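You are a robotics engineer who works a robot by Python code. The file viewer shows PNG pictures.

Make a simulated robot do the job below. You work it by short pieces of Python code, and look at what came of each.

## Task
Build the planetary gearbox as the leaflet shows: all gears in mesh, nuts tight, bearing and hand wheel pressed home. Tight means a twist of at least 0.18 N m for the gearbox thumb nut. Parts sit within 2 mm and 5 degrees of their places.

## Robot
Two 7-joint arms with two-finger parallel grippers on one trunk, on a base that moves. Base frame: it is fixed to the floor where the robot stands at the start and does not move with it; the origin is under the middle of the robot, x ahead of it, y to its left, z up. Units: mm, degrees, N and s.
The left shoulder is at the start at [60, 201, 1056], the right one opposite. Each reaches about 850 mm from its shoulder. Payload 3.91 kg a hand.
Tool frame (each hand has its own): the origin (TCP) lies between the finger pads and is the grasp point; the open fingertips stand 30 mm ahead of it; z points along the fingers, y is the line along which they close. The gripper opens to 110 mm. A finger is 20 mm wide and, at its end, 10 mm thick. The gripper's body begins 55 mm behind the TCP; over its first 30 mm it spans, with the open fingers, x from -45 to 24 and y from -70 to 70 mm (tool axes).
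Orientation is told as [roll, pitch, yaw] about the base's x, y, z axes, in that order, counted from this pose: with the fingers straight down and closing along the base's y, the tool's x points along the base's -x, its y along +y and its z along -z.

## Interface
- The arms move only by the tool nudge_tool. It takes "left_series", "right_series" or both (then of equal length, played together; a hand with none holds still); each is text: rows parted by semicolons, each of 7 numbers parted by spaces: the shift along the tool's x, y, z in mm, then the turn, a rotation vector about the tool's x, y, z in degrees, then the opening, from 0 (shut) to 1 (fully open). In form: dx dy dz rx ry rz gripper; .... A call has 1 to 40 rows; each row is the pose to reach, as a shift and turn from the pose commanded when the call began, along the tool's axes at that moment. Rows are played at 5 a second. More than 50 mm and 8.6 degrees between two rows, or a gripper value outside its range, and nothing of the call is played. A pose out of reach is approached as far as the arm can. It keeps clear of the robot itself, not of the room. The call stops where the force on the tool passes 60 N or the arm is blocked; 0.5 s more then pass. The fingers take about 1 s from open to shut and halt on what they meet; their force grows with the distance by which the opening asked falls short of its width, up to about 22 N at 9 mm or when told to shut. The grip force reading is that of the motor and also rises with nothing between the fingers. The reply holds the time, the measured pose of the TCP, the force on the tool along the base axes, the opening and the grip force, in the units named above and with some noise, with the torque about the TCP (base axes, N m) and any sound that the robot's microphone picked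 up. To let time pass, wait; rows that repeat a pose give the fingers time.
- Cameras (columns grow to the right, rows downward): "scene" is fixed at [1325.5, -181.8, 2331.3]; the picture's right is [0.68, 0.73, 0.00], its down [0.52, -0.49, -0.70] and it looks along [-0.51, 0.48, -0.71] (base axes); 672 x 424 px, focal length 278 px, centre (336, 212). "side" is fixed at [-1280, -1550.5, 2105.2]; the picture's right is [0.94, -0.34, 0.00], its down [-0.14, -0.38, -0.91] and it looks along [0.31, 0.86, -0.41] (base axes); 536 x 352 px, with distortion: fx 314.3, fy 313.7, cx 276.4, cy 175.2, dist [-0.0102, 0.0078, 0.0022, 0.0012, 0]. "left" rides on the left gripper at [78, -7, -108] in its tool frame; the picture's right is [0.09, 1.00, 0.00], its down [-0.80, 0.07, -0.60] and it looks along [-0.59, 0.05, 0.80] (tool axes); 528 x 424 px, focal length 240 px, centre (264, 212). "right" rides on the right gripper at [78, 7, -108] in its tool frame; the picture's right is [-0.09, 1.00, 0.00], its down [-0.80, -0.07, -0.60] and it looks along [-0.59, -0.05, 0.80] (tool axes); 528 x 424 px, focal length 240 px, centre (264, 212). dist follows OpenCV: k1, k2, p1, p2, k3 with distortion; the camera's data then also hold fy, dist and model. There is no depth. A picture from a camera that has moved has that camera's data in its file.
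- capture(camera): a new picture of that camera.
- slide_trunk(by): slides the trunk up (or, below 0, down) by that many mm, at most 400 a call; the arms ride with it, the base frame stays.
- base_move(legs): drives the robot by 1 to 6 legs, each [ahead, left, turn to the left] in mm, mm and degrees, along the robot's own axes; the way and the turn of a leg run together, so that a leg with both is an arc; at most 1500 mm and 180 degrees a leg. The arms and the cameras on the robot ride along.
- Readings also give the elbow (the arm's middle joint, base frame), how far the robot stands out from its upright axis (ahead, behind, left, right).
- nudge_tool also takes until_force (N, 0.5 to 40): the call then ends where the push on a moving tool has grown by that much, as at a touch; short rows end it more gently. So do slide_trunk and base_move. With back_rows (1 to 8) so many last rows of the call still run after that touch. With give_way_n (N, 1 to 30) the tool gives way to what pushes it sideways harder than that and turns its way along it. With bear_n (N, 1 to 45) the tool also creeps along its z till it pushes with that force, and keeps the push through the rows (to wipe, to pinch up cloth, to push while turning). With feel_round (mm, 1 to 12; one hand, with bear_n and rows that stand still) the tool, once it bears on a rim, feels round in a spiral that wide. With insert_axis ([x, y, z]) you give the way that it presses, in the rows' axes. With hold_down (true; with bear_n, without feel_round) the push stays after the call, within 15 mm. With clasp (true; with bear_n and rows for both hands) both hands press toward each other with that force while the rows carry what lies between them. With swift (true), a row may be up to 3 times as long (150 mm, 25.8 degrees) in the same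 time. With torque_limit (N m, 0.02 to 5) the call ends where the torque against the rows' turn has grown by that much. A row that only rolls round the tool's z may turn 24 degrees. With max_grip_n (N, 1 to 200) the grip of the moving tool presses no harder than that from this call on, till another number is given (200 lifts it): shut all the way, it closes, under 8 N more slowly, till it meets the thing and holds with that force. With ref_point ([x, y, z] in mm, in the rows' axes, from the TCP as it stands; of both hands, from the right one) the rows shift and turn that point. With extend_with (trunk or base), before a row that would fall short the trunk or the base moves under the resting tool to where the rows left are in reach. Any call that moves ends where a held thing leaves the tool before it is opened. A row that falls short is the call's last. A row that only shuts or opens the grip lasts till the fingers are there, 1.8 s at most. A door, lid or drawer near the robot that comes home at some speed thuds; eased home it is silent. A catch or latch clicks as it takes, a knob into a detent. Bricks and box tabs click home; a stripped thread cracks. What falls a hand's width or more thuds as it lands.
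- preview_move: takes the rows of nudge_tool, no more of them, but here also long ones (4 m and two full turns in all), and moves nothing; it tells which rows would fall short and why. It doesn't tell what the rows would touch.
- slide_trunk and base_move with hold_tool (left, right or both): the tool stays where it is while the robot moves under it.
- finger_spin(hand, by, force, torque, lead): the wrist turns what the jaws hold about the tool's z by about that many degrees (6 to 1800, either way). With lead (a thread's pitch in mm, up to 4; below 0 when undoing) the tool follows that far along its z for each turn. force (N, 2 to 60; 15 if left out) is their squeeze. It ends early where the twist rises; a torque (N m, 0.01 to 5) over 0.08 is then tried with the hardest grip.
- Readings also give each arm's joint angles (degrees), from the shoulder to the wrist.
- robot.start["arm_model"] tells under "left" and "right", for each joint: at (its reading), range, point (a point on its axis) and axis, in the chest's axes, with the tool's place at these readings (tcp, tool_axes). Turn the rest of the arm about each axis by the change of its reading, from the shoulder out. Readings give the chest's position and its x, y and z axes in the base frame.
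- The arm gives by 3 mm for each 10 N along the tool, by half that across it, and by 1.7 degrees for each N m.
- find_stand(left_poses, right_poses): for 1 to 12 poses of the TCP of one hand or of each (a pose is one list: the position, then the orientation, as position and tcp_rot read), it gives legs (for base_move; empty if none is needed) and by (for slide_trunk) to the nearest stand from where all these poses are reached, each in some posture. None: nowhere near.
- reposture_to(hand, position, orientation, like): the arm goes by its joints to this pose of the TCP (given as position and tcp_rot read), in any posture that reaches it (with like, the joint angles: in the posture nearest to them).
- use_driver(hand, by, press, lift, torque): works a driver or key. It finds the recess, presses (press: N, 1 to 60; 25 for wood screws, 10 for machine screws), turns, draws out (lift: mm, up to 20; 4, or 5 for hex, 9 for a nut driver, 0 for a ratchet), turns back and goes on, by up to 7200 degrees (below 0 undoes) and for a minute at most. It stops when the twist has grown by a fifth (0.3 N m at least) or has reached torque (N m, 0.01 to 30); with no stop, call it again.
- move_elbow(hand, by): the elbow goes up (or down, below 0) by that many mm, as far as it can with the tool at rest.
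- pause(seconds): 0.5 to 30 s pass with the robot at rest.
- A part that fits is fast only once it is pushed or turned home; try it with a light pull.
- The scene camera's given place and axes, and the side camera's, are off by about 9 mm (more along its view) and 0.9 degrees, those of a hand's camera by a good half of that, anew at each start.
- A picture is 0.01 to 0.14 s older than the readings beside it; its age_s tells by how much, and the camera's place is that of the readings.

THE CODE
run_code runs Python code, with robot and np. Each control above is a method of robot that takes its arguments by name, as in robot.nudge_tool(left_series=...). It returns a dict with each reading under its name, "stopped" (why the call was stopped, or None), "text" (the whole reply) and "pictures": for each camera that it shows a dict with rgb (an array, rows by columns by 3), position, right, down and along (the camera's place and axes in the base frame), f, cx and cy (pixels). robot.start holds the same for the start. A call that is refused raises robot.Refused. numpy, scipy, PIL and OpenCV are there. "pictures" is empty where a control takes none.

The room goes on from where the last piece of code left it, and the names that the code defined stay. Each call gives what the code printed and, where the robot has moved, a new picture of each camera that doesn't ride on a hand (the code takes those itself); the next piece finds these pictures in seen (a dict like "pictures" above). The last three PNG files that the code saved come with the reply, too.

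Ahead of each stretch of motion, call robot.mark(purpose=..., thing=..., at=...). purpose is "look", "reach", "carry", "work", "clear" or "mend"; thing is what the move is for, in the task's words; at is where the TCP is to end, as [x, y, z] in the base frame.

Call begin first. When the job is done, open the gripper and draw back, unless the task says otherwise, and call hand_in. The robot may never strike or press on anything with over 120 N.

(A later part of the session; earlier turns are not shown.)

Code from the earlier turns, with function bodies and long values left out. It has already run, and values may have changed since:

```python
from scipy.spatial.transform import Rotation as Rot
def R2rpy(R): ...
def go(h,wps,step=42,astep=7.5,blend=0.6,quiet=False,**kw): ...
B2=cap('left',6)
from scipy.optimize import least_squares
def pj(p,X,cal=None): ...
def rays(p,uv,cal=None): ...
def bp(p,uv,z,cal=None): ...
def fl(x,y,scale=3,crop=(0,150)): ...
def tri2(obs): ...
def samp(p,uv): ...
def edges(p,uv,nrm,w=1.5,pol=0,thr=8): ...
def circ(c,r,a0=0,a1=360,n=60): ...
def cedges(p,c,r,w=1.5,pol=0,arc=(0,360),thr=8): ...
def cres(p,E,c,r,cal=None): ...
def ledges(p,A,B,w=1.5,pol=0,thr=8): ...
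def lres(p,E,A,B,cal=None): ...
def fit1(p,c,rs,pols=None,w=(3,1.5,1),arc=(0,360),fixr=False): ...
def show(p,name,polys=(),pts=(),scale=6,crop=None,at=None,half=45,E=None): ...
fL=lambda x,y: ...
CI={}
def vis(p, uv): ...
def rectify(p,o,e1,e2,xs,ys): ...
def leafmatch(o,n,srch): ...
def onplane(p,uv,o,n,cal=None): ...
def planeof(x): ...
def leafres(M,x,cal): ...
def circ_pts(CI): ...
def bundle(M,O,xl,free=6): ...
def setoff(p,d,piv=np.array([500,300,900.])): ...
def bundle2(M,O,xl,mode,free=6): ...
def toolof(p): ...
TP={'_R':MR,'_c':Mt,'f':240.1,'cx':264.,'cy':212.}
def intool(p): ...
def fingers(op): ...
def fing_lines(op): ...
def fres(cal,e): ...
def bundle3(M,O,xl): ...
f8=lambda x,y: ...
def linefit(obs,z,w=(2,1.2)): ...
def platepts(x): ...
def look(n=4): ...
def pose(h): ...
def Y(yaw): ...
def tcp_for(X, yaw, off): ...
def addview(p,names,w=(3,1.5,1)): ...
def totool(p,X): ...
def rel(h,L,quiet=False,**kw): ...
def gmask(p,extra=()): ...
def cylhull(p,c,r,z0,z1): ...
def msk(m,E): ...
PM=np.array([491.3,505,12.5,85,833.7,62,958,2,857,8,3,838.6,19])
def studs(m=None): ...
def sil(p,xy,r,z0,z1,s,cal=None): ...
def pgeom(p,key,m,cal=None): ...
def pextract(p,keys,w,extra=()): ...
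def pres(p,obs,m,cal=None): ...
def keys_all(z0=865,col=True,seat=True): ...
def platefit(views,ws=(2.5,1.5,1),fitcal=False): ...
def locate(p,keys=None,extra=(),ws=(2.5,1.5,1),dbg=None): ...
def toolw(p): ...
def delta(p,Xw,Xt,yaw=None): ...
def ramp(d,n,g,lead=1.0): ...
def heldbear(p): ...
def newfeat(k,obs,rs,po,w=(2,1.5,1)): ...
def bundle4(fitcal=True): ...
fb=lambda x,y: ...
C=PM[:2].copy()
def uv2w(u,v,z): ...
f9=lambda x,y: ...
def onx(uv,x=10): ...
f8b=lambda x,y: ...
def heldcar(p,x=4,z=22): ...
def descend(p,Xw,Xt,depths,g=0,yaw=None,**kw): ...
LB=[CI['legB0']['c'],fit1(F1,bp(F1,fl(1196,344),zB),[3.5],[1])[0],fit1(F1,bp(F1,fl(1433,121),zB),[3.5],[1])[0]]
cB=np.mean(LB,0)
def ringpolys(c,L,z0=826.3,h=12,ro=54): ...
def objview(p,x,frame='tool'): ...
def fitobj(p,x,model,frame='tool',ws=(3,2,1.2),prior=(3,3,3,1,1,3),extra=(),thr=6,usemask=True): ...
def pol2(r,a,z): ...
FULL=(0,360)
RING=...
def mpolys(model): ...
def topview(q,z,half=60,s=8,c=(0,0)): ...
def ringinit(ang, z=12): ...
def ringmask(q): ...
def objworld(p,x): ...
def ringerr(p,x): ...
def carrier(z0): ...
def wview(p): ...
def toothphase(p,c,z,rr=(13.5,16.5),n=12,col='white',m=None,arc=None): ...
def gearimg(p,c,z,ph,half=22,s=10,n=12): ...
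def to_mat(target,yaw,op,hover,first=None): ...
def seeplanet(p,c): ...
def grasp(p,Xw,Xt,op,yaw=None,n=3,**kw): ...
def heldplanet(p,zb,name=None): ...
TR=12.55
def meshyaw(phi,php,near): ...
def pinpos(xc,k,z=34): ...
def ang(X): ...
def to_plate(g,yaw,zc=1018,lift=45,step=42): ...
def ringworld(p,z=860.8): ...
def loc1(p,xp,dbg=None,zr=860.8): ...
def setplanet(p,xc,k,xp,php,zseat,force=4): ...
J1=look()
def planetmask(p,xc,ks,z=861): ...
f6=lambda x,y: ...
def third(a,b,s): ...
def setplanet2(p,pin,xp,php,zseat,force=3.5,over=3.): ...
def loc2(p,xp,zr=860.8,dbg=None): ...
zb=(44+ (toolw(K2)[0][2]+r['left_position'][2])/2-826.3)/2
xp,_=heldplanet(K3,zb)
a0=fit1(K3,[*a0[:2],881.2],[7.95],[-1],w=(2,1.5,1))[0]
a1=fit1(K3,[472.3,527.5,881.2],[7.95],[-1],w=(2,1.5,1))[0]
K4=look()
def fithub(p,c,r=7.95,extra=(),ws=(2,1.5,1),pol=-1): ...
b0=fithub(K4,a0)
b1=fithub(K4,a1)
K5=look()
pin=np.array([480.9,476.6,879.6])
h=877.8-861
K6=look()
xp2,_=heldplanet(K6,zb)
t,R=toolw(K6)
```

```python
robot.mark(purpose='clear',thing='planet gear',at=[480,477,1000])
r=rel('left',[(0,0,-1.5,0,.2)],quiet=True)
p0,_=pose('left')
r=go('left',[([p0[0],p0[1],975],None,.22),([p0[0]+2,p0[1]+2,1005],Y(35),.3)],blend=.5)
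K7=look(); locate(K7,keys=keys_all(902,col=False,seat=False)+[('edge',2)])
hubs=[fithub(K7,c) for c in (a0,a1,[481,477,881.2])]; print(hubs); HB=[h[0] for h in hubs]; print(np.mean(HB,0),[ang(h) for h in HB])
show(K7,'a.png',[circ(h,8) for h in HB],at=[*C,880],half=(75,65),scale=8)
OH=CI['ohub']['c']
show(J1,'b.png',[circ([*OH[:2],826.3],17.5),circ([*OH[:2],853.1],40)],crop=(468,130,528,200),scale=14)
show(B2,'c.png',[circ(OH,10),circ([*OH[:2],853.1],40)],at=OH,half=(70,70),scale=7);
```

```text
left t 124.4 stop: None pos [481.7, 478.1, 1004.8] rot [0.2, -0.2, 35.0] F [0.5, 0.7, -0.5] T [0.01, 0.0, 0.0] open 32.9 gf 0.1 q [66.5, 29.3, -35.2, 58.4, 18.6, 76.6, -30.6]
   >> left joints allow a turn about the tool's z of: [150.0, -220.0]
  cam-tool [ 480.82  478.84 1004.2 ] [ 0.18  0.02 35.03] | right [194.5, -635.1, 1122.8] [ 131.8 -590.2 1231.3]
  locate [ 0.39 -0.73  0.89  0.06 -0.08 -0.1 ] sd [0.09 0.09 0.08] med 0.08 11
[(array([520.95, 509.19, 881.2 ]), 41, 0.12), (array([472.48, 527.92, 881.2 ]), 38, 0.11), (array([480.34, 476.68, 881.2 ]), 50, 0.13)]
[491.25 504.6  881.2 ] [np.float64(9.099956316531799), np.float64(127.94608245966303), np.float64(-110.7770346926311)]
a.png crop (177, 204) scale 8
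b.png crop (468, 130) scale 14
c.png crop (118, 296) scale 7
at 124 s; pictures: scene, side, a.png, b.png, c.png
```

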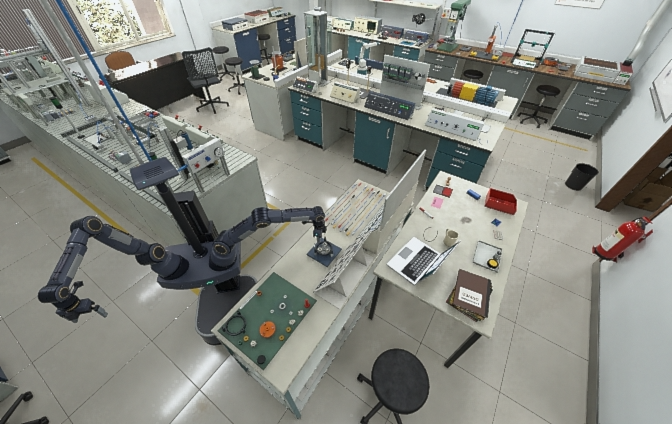

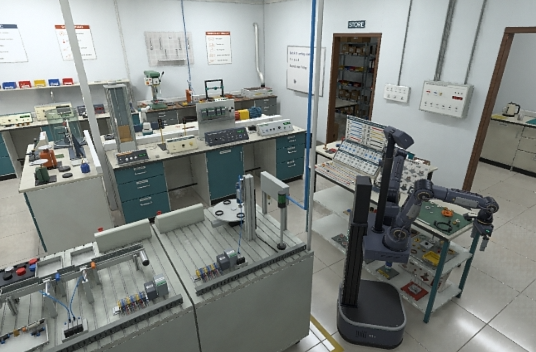

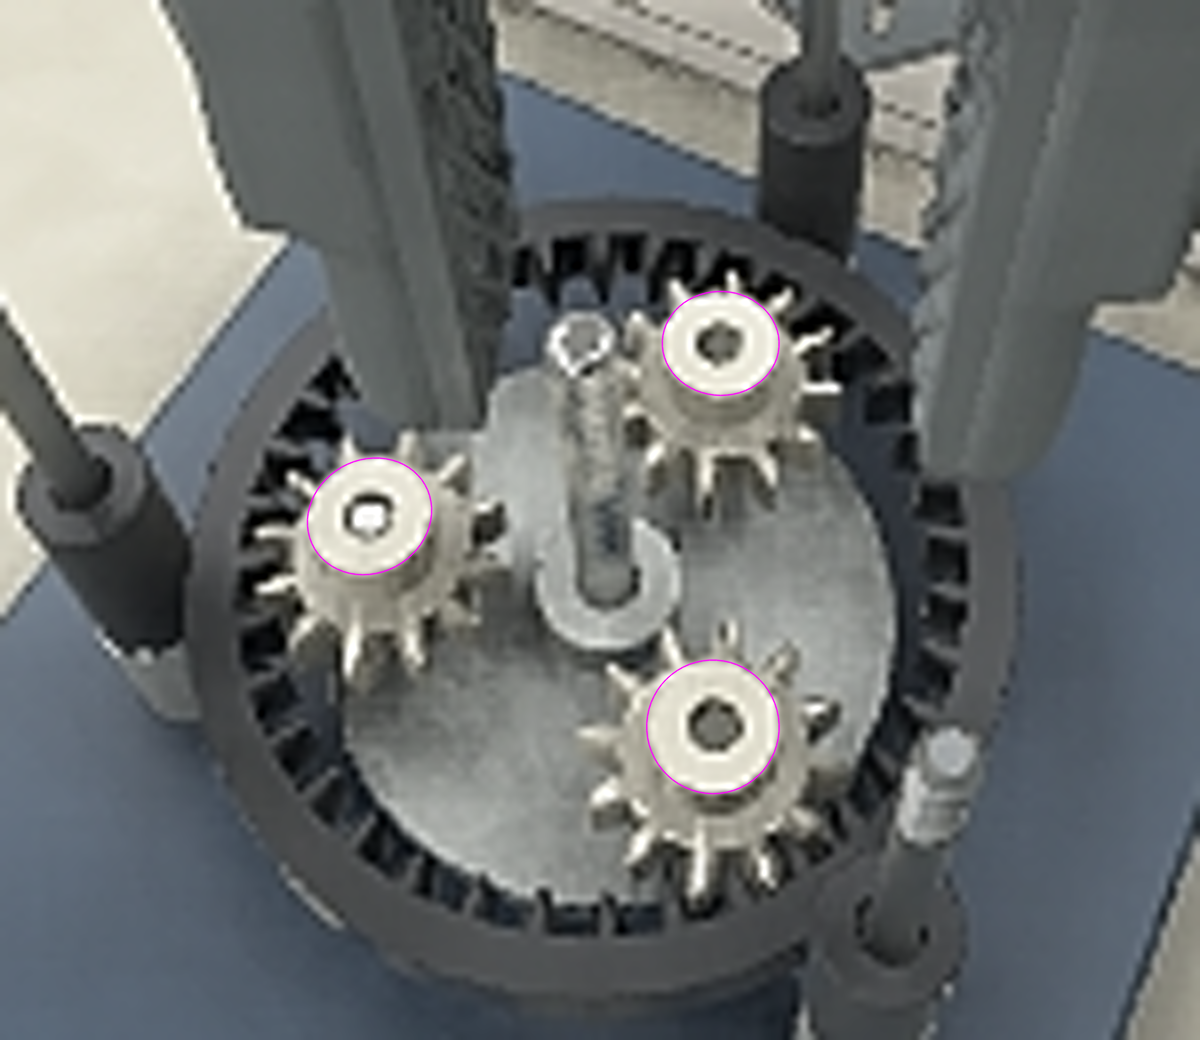

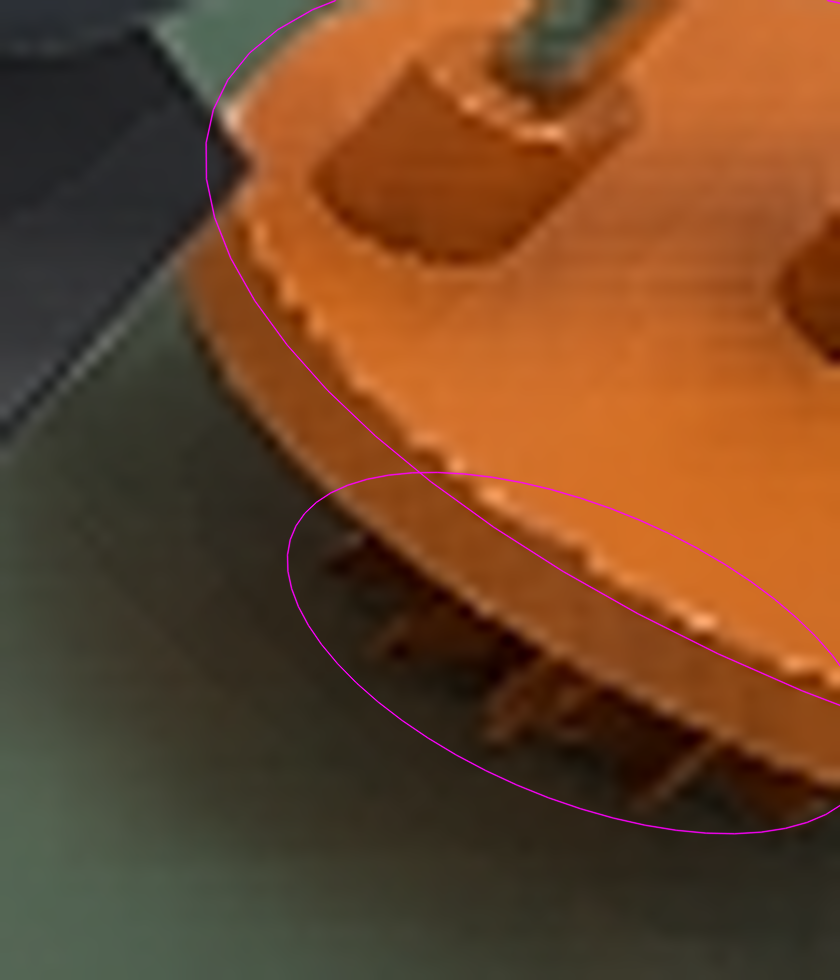

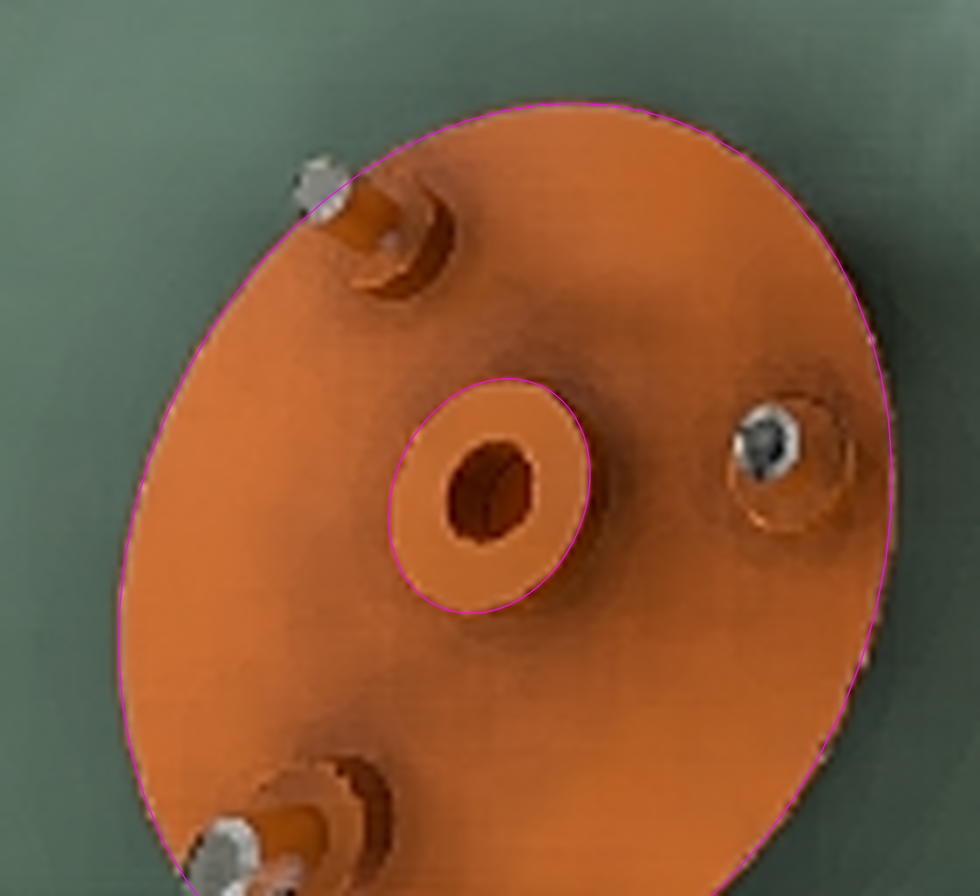

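```python
ORG=carrier(21)   # origin at the sun's underside
xo,q,E=fitobj(B2,[*OH[:2],826.2,0,0,np.degrees(np.arctan2(*(bp(B2,fl(321,185,7,(118,296)),882)-OH)[1::-1]))],ORG+[([0,0,37],4.3,1,FULL)],'world',prior=(1,1,1,.1,.1,3))
show(q,'c.png',mpolys(ORG)+[circ(pol2(30,a,56),2) for a in (0,120,240)],at=[0,0,37],half=(70,70),scale=6,E=E)
f14=lambda x,y: fl(x,y,14,(468,130))
# local image shift of J1 from the disc's upper edge and collar
pts=[f14(*u) for u in ((250,225),(330,350),(425,440),(580,555),(705,622),(820,675))]
def F(s): return np.concatenate([cres(J1,np.array(pts)+s,np.array([*xo[:2],853.2]),40),s*.05])
s=least_squares(F,[0,0.]).x; print(s,F(s))
for z in (826.3,828):
    T=bp(J1,np.array([f14(*u) for u in ((330,570),(375,655),(487,738),(640,802))])+s,z); d=T[:,:2]-xo[:2]; a=np.degrees(np.arctan2(d[:,1],d[:,0])); print(z,np.hypot(*d.T),a,(a-xo[5])%30)
q=objview(J1,xo,'world'); q['cx']-=s[0]; q['cy']-=s[1]
show(q,'a.png',[np.array([pol2(17.5,a,0),pol2(17.5,a,10)]) for a in range(0,360,30)]+mpolys(ORG),crop=(468,130,528,200),scale=14)
m=gmask(K7,[cylhull(K7,h,8.3,871,881) for h in HB]+[cylhull(K7,C,5,861,931)])
cc=np.mean(HB,0)
for h in HB:
    ph=toothphase(K7,h,870.9,col='br',m=m); phi=np.degrees(np.arctan2(*(h-cc)[1::-1])); print(ph,'model psi',(3*TR-2*phi+15)%30,'sun needed',(2*phi-ph[0]+15)%30,(4*phi-3*TR)%30)
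ST=bp(K7,fl(581,340,8,(177,204)),930.8); print('shaft top',ST)
```

```text
obj [674.08 -57.4  826.3   -0.03   0.09  53.27] sd [0.07 0.1  0.18 0.09 0.13 0.07] res [(115, -0.01), (97, -0.27), (46, -0.1), (40, -0.03), (54, -0.16), (42, 0.08)]
c.png crop (118, 296) scale 6
[ 1.82 -0.69] [ 0.04  0.   -0.19  0.2  -0.03 -0.02  0.09 -0.03]
826.3 [16.69 16.91 16.63 16.84] [ 56.62  85.79 115.08 146.42] [3.35 2.52 1.81 3.15]
828 [18.24 19.35 19.37 19.2 ] [ 64.39  89.94 114.99 141.82] [11.12  6.67  1.72 28.55]
a.png crop (468, 130) scale 14
(3.1, 0.6) model psi 5.058010962258763 sun needed 29.49198903774124 27.533978075482473
(3.4, 0.46) model psi 4.980936104861399 sun needed 29.26906389513863 27.688127790277235
(3.3, 0.32) model psi 5.366413191800348 sun needed 28.983586808199675 26.917173616399396
shaft top [490.78 504.06 930.8 ]
at 124 s; pictures: c.png, a.png
```

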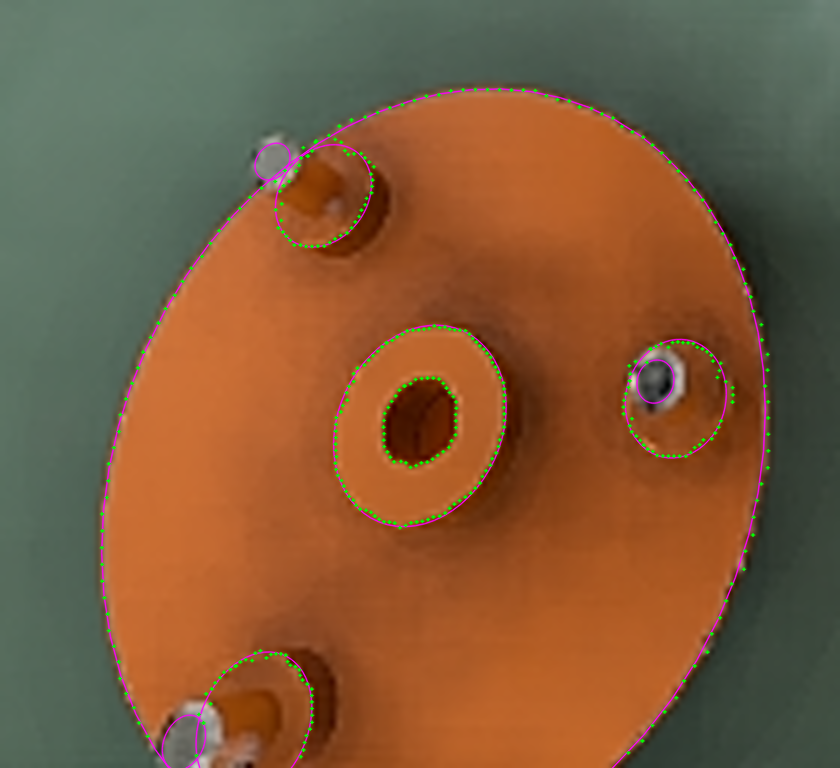

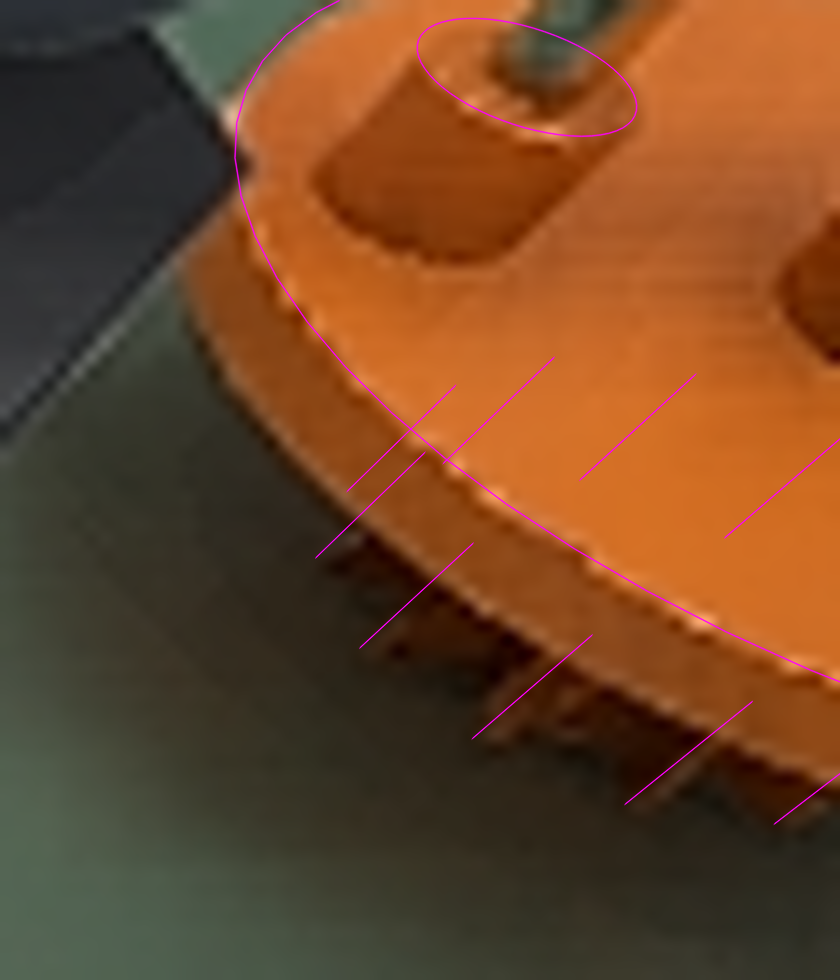

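```python
g=tcp_for(OH,53.3,[4,0,22]); print(g)
robot.mark(purpose='reach',thing='orange carrier',at=g.tolist())
r=go('left',[(uv2w(10,-140,1005),Y(40),.28),(g+[-10,25,100],Y(53.3),.28),(g+[0,0,70],None,.28),(g+[0,0,33],None,.28)],blend=.6)
M1=look()
xo,q,E=fitobj(M1,xo,ORG+[([0,0,37],4.3,1,FULL)],'world',prior=(2,2,2,.1,.1,3),ws=(4,3,2,1.2))
show(q,'a.png',mpolys(ORG),scale=3,E=E); print(totool(M1,xo[:3]+[0,0,37]))
```

```text
[676.55 -54.02 885.14]
left t 128.8 stop: None pos [678.9, -52.7, 916.3] rot [-0.1, -0.2, 53.5] F [1.1, 0.0, -0.6] T [-0.02, 0.0, 0.02] open 31.0 gf 0.0 q [-0.2, 42.7, -31.0, 76.2, 2.2, 57.3, 60.7]
   >> left joints allow a turn about the tool's z of: [260.0, -140.0]
  cam-tool [676.26 -51.8  915.74] [-0.02 -0.18 53.43] | right [193.9, -635.9, 1123.4] [ 131.3 -591.  1230.1]
  obj [672.45 -55.73 825.7   -0.01  -0.01  53.46] sd [0.08 0.1  0.15 0.09 0.12 0.08] res [(102, -0.08), (82, -0.19), (39, -0.09), (49, -0.19), (49, 0.01), (36, 0.11)]
a.png crop (0, 150) scale 3
[ 5.59  0.75 53.02]
at 129 s; pictures: scene, side, a.png
```

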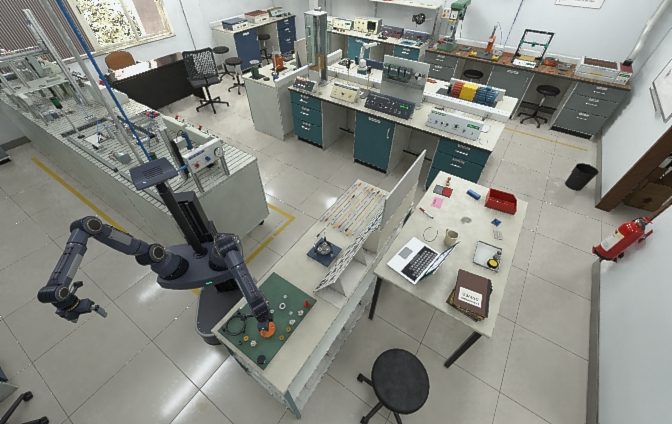

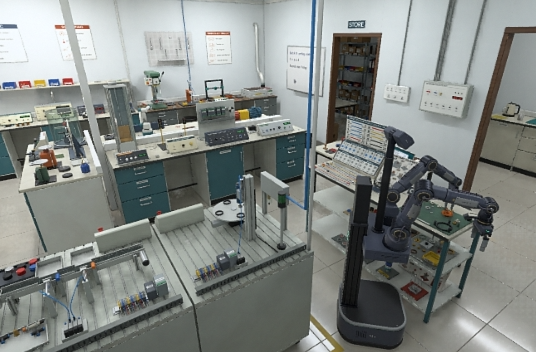

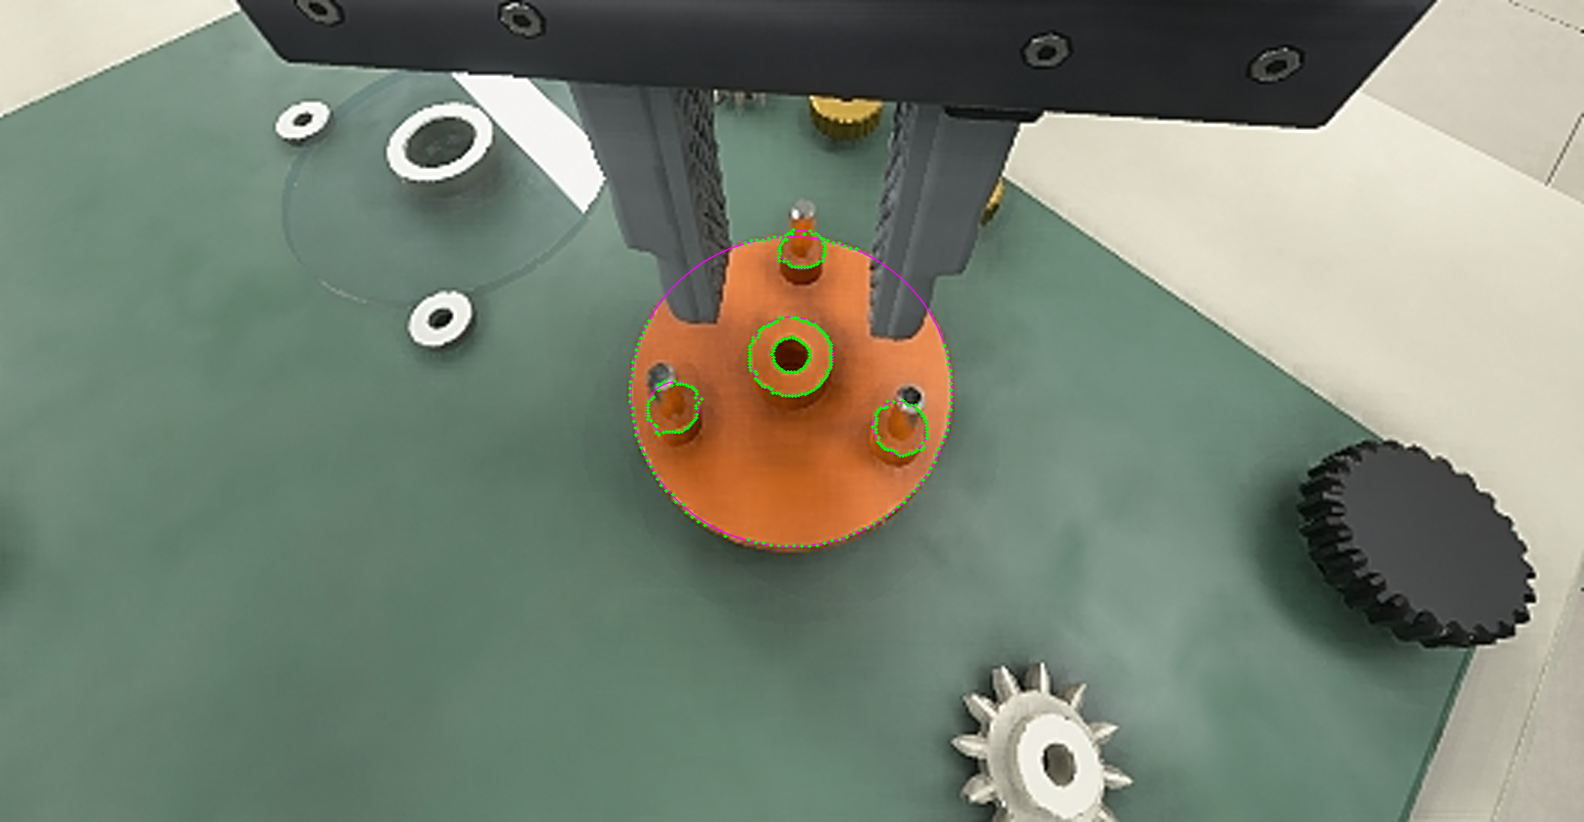

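```python
r=grasp(M1,xo[:3]+[0,0,37],[3.7,0,22],.27)
M2=look(); OM=ORG+[([0,0,37],4.3,1,FULL)]
xh,q,E=fitobj(M2,[3.7,0,59,0,0,0],OM,prior=(2,1,2,.3,.3,2))
assert 17<r['left_opening']<21
yaw=58.5-xh[5]; g=tcp_for([*C,931+7],yaw,xh[:3]); print(yaw,g)
robot.mark(purpose='carry',thing='orange carrier',at=[g[0],g[1],920])
r=to_plate(g,yaw,zc=1035,lift=60)
M3=look(); xh,q,E=fitobj(M3,xh,OM,prior=(2,1,2,.5,.5,2))
locate(M3,extra=[cylhull(TP,xh[:2],41,5,41)],keys=keys_all(902,col=False,seat=False)+[('edge',2)],dbg='a.png')
o,Ro=objworld(M3,xh); print(o,Rot.from_matrix(Ro).as_euler('xyz',degrees=True))
```

```text
d [ 1.82  0.74 31.03 -0.02  0.18 -0.  ]
left t 130.7 stop: None pos [676.6, -54.8, 884.9] rot [0.3, -0.1, 53.6] F [0.5, 0.3, 0.0] T [0.06, 0.01, 0.02] open 19.2 gf 21.7 q [1.1, 45.7, -30.4, 77.0, 3.0, 53.9, 60.6]
   >> left joints allow a turn about the tool's z of: [260.0, -140.0]
  cam-tool [676.35 -54.86 885.92] [ 0.29 -0.06 53.52] | right [193.9, -635.9, 1123.4] [ 131.3 -591.  1230.1]
  obj [ 3.3  -0.14 59.71 -0.13 -0.05 -0.26] sd [0.11 0.1  0.11 0.17 0.11 0.08] res [(93, -0.04), (45, -0.11), (47, -0.22), (41, -0.12), (45, -0.14), (40, 0.12)]
58.75831660448818 [492.43 507.26 997.71]
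left t 135.5 stop: None pos [496.0, 509.8, 995.2] rot [-0.2, 0.3, 58.8] F [-0.3, 0.1, 0.4] T [-0.03, 0.04, 0.02] open 19.2 gf 22.1 q [70.7, 37.2, -37.7, 46.0, 24.9, 82.4, -8.0]
   >> left joints allow a turn about the tool's z of: [170.0, -190.0]
  cam-tool [495.63 508.31 994.6 ] [-0.08  0.36 58.68] | right [195.2, -635.2, 1123.1] [ 131.4 -589.1 1231.1]
  obj [ 3.58 -0.34 59.31 -0.49  0.1  -0.19] sd [0.11 0.1  0.12 0.18 0.12 0.08] res [(73, 0.02), (46, -0.1), (40, -0.19), (48, -0.21), (44, -0.07), (41, 0.12)]
  locate [-0.52  0.28  0.49  0.   -0.02 -0.01] sd [0.07 0.07 0.08] med 0.07 9
a.png crop (0, 150) scale 3
[493.5  504.98 935.81] [-0.6   0.45 58.48]
at 136 s; pictures: scene, side, a.png
```

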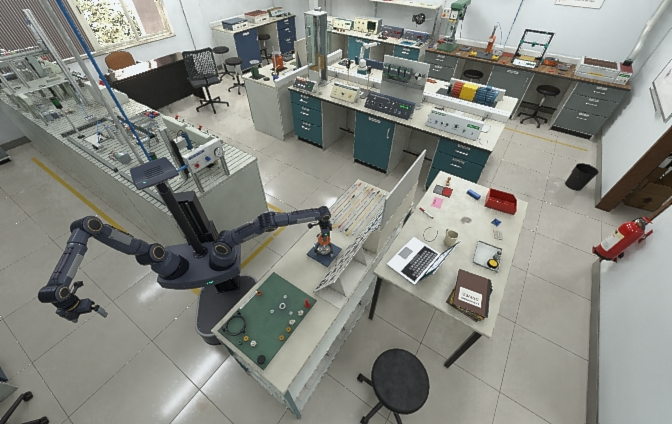

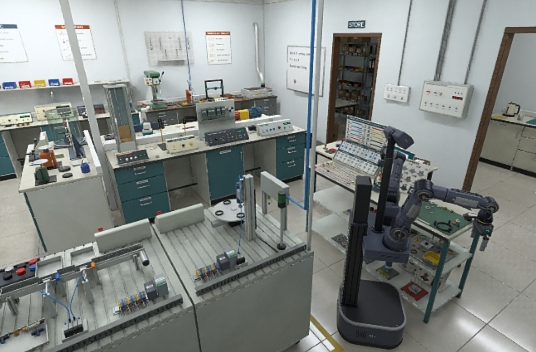

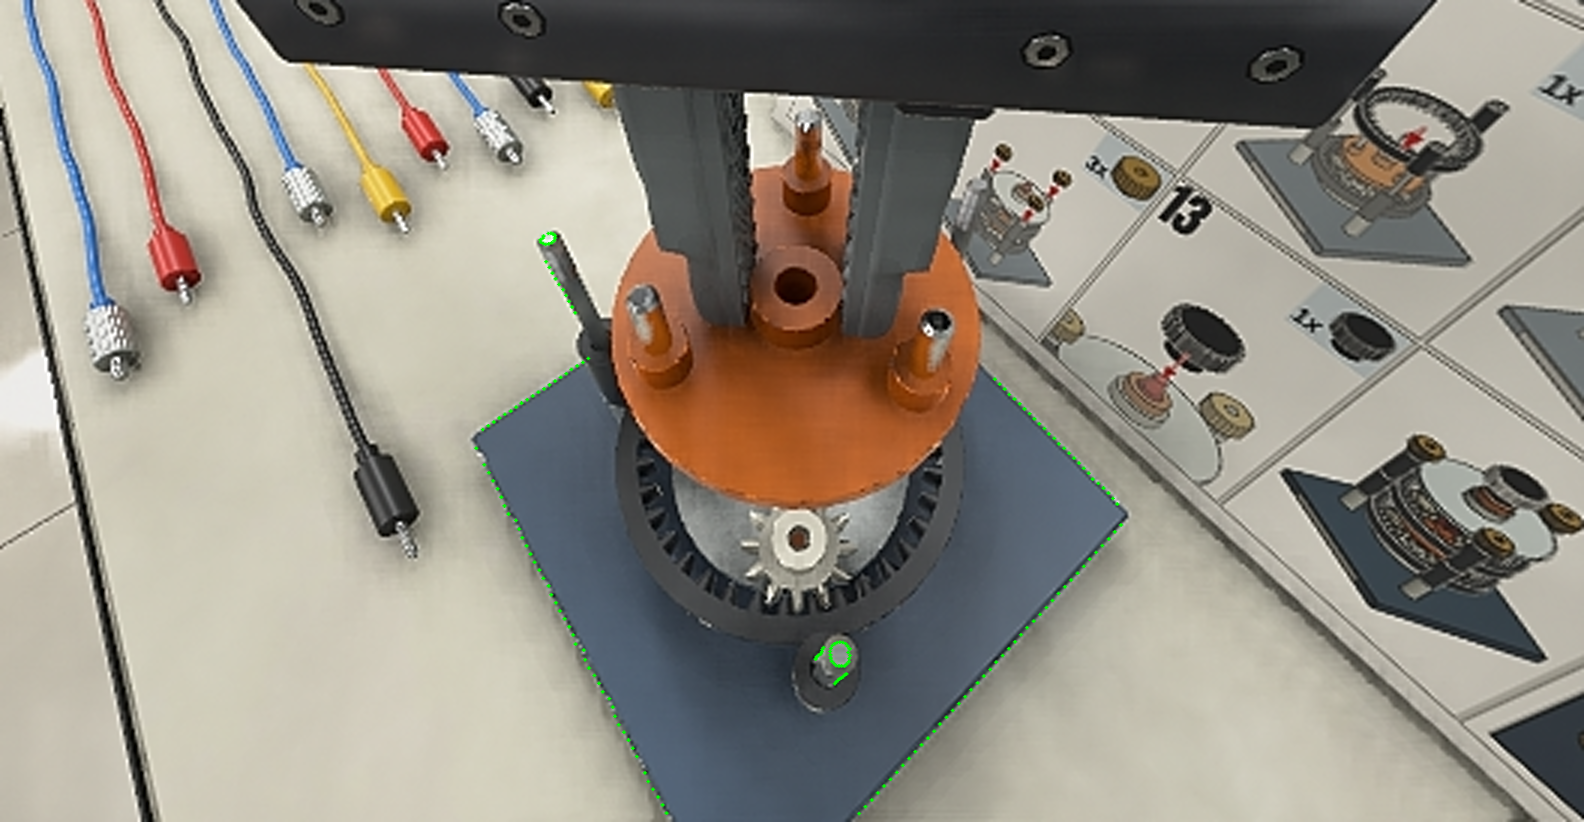

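```python
XH=np.array([3.4,-.1,59.6])
r=descend(M3,ST,XH,[1,2.2,2.8],yaw=58.7)
M4=look(); locate(M4,extra=[cylhull(TP,xh[:2],41,5,41)],keys=keys_all(902,col=False,seat=False)+[('edge',2)])
t,R=toolw(M4); o=t+R@XH; print(o,R2rpy(R)); h=o[2]-861.0; hm=o[2]-871.2
r=descend(M4,ST*.5+np.array([*C,0])*.5,XH,[1,2.5,4,6,9,13]+list(np.arange(18,hm-3,5))+list(np.linspace(hm-2,h+3.5,9)),until_force=6)
M5=look(); locate(M5,extra=[cylhull(TP,xh[:2],41,5,41)],keys=keys_all(902,col=False,seat=False)+[('edge',2)])
xh5,q,E=fitobj(M5,xh,ORG,prior=(2,1,2,.5,.5,2)); o,Ro=objworld(M5,xh5); print(o,Rot.from_matrix(Ro).as_euler('xyz',degrees=True))
show(M5,'a.png',scale=3);
```

```text
first [ 2.55  1.55  1.   -0.05 -0.17 -0.03  0.  ] last [ 2.54  1.55  2.8  -0.05 -0.17 -0.03  0.  ]
left t 136.3 stop: None pos [491.6, 507.1, 993.8] rot [-0.2, 0.3, 58.7] F [0.0, 0.1, -0.4] T [0.01, 0.04, -0.01] open 19.2 gf 22.3 q [70.3, 36.6, -37.7, 47.4, 24.6, 81.7, -8.4]
   >> left joints allow a turn about the tool's z of: [170.0, -190.0]
  cam-tool [491.39 507.78 994.04] [-0.08  0.33 58.73] | right [195.3, -635.1, 1123.1] [ 131.5 -589.  1231.1]
  locate [ 0.79 -0.7   0.03 -0.03  0.03 -0.06] sd [0.07 0.07 0.07] med 0.07 9
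[490.38 503.67 934.44] [-0.07  0.37 58.66]
  first [-0.5  -0.12  0.98 -0.03 -0.19  0.    0.  ] last [-0.99 -0.04 76.92 -0.03 -0.19  0.    0.  ]
left t 141.7 stop: stopped in row 24 (left hand): the force on the tool changed by as much as was asked; the commanded pose now lies on the row's line, as far along as the tool got pos [493.6, 508.2, 921.3] rot [-0.1, -0.1, 58.7] F [0.8, 0.2, 0.2] T [0.0, 0.01, -0.01] open 19.2 gf 21.7 q [70.5, 40.9, -36.0, 53.4, 26.0, 71.6, -9.9]
   >> left joints allow a turn about the tool's z of: [180.0, -190.0]
   >> stopped in row 24 (left hand): the force on the tool changed by as much as was asked; the commanded pose now lies on the row's line, as far along as the tool got
  cam-tool [491.82 507.75 921.21] [-0.17 -0.02 58.69] | right [195.2, -635.2, 1123.0] [ 131.4 -589.1 1231.1]
  locate [-0.29  0.12  0.55 -0.17 -0.17 -0.22] sd [0.04 0.05 0.07] med 0.1 7
  obj [ 3.43 -0.29 59.4  -0.46  0.07  0.02] sd [0.11 0.1  0.12 0.21 0.14 0.1 ] res [(90, -0.0), (41, 0.2), (39, -0.15), (44, -0.3), (48, -0.35)]
[490.91 504.08 862.25] [-0.86  0.11 58.49]
a.png crop (0, 150) scale 3
at 142 s; pictures: scene, side, a.png
```

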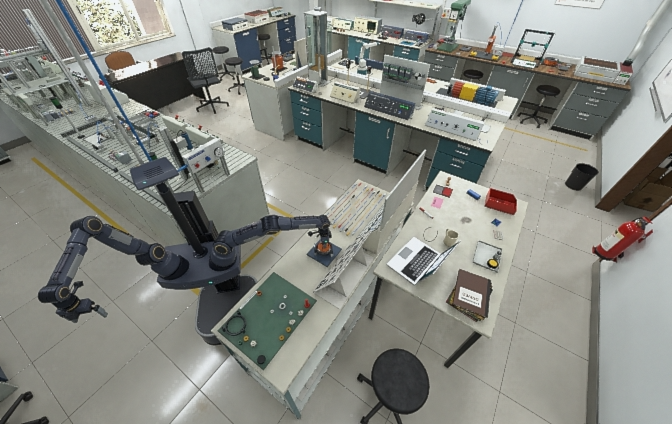

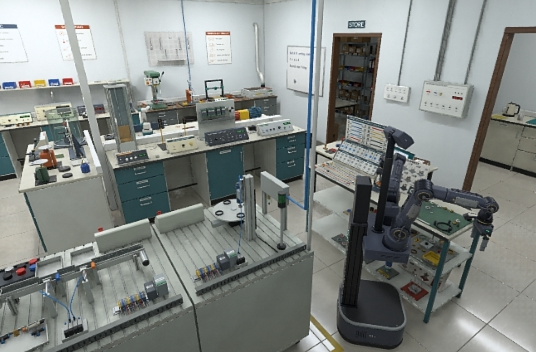

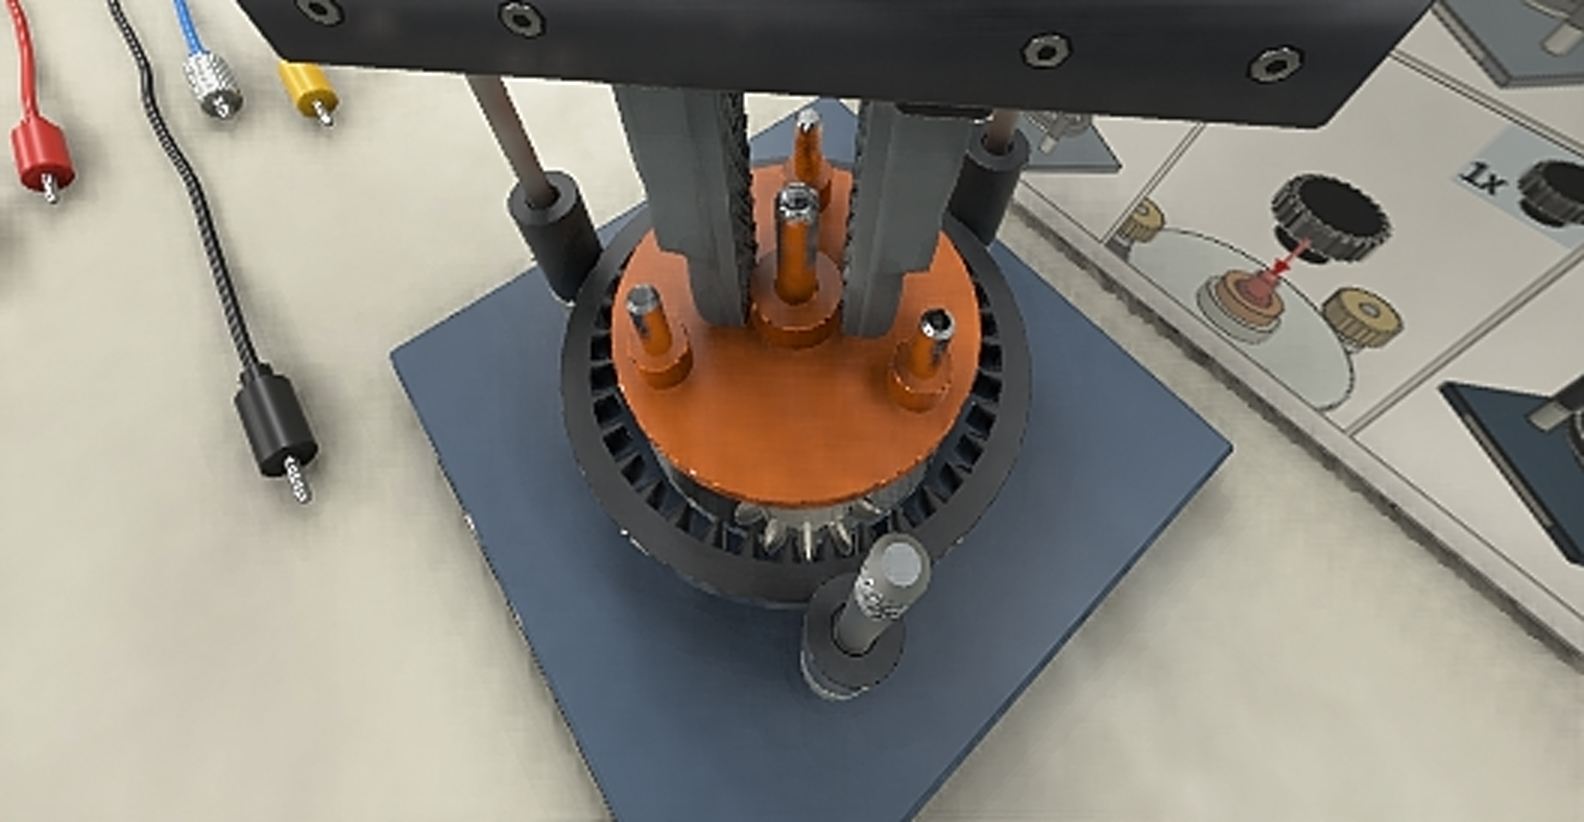

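```python
robot.mark(purpose='clear',thing='orange carrier',at=[492,507,1000])
r=rel('left',[(0,0,0,0,.25)],quiet=True)
YR=-42; g=tcp_for(LB[2],YR,[0,0,12]); print(g)
robot.mark(purpose='reach',thing='ring gear',at=g.tolist())
p0,_=pose('left')
r=go('left',[([p0[0],p0[1],1005],Y(58),.27),(uv2w(0,-140,1008),Y(35),.27),(g+[0,30,115],Y(YR),.27),(g+[0,0,75],None,.27),(g+[0,0,28],None,.27)],blend=.6)
N1=look()
xw,q,E=fitobj(N1,[*cB[:2],826.3,0,0,-107.3],RING,'world',prior=(3,3,1,.1,.1,3),ws=(4,3,2,1.2))
show(q,'a.png',mpolys(RING),scale=3,E=E)
leg=fit1(N1,xw[:3]+pol2(62,xw[5],37),[3.5,8],[1,0],w=(1.5,1))[0]; print(leg,totool(N1,leg))
```

```text
[ 511.28 -228.22  875.2 ]
left t 148.0 stop: None pos [511.0, -228.7, 902.3] rot [0.3, -0.2, -41.9] F [-0.4, -0.2, 0.4] T [-0.01, 0.03, 0.02] open 30.0 gf 0.1 q [-9.8, 38.8, -1.6, 99.1, -26.1, 47.9, 15.7]
   >> left joints allow a turn about the tool's z of: [210.0, -220.0]
  cam-tool [ 510.82 -228.23  902.11] [  0.32  -0.19 -41.98] | right [194.2, -637.1, 1122.4] [ 131.9 -592.1 1230.3]
  obj [ 530.52 -167.67  826.69    0.22   -0.38 -107.29] sd [0.05 0.05 0.06 0.07 0.1  0.04] res [(30, 0.01), (28, 0.0), (51, 0.29), (68, -0.0), (62, -0.13), (93, -0.33), (108, -0.26)]
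a.png crop (0, 150) scale 3
[ 512.19 -226.79  863.69] [ 0.08  1.77 38.43]
at 148 s; pictures: scene, side, a.png
```

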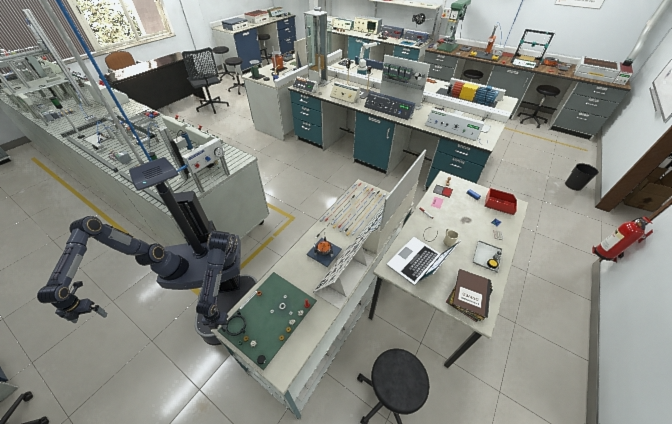

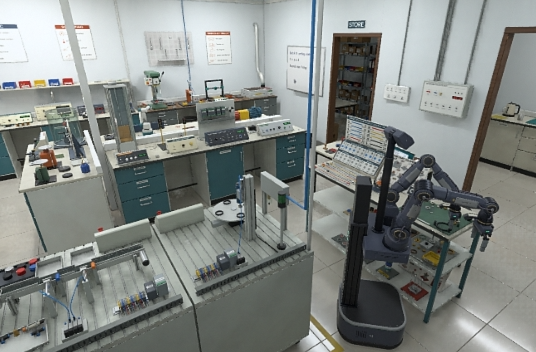

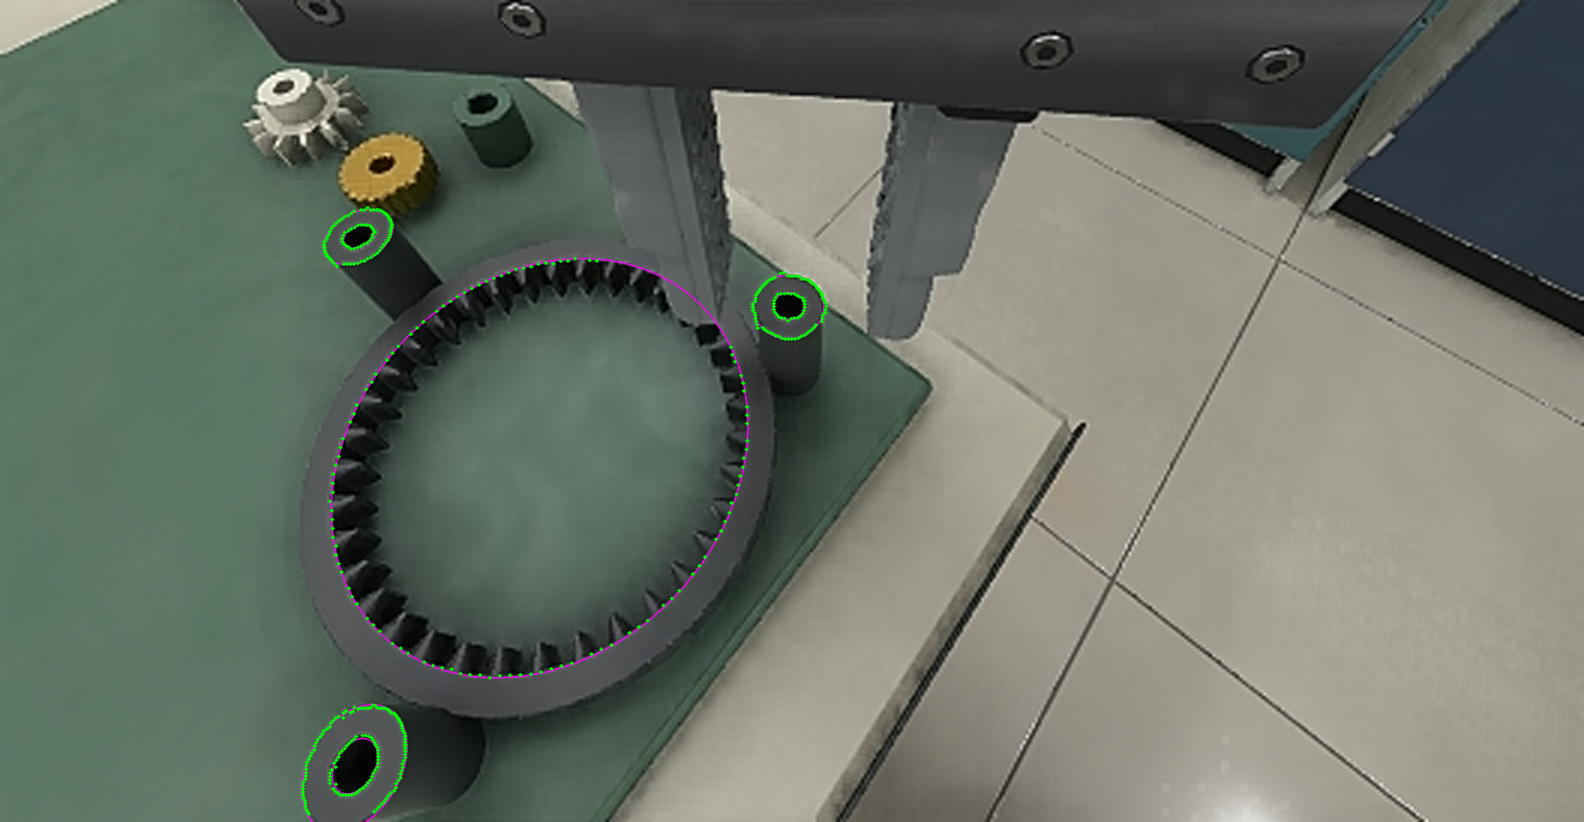

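```python
r=grasp(N1,leg,[0,0,12],.24)
N2=look(); xr,q,E=fitobj(N2,ringinit(-107.29+42),RING,ws=(4,3,2,1.2))
assert 13<r['left_opening']<17
yaw=PM[2]-120-xr[5]; g=tcp_for([*C,958.4+9],yaw,xr[:3]); print(yaw,g)
robot.mark(purpose='carry',thing='ring gear',at=[g[0],g[1],946.5])
p0,_=pose('left')
r=go('left',[(p0+[0,0,25],None,0),(p0+[0,5,80],None,0),([p0[0]-15,p0[1]+250,1035],Y(yaw),0),([g[0],g[1]-30,1035],Y(yaw),0),(g,None,0)],blend=.7,step=40)
N3=look(); xr,q,E=fitobj(N3,xr,RING,ws=(4,3,2,1.2))
locate(N3,extra=ringmask(q),keys=keys_all(902,col=False,seat=False)+[('edge',2)],dbg='a.png'); o=ringerr(N3,xr)
```

```text
d [ 0.04  1.84 26.43  0.32  0.19  0.  ]
left t 150.1 stop: None pos [512.6, -227.2, 876.1] rot [-0.2, 0.2, -41.9] F [-0.2, 0.4, 0.0] T [0.02, 0.0, 0.01] open 15.3 gf 22.1 q [-8.6, 42.0, -2.2, 99.3, -26.6, 44.5, 15.6]
   >> left joints allow a turn about the tool's z of: [210.0, -220.0]
  cam-tool [ 513.33 -228.58  876.75] [ -0.04   0.33 -41.97] | right [194.2, -637.1, 1122.3] [ 131.9 -592.2 1230.2]
  obj [ 25.55  56.33  48.82   0.44  -0.33 -65.27] sd [0.04 0.04 0.04 0.05 0.08 0.04] res [(34, 0.09), (31, -0.01), (60, 0.02), (34, -0.34), (69, -0.23), (99, -0.45), (102, -0.19)]
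-42.252956372039165 [ 471.88  445.49 1016.22]
left t 155.4 stop: None pos [470.6, 445.8, 1014.4] rot [-0.2, -0.1, -42.5] F [0.8, 0.4, 0.3] T [-0.04, 0.01, 0.03] open 15.3 gf 22.1 q [58.7, 23.6, -40.5, 67.7, 17.3, 73.9, -107.9]
   >> left joints allow a turn about the tool's z of: [70.0, -300.0]
  cam-tool [ 470.59  446.28 1015.56] [ -0.16  -0.06 -42.51] | right [195.0, -635.9, 1123.4] [ 131.7 -589.9 1230.6]
  obj [ 25.65  56.22  48.86   0.4   -0.33 -65.27] sd [0.04 0.04 0.05 0.05 0.08 0.04] res [(34, 0.15), (31, -0.14), (58, 0.18), (30, -0.06), (68, -0.13), (94, -0.24), (101, -0.11)]
  locate [ 0.24  0.28  0.01 -0.12  0.07 -0.06] sd [0.17 0.32 0.13] med 0.06 8
a.png crop (0, 150) scale 3
  ring at [489.67 504.78 966.4 ] [   0.35   -0.64 -107.84] legs off [array([-1.49,  0.54]), array([-1.13,  0.06]), array([-0.9 ,  0.61])]
at 155 s; pictures: scene, side, a.png
```

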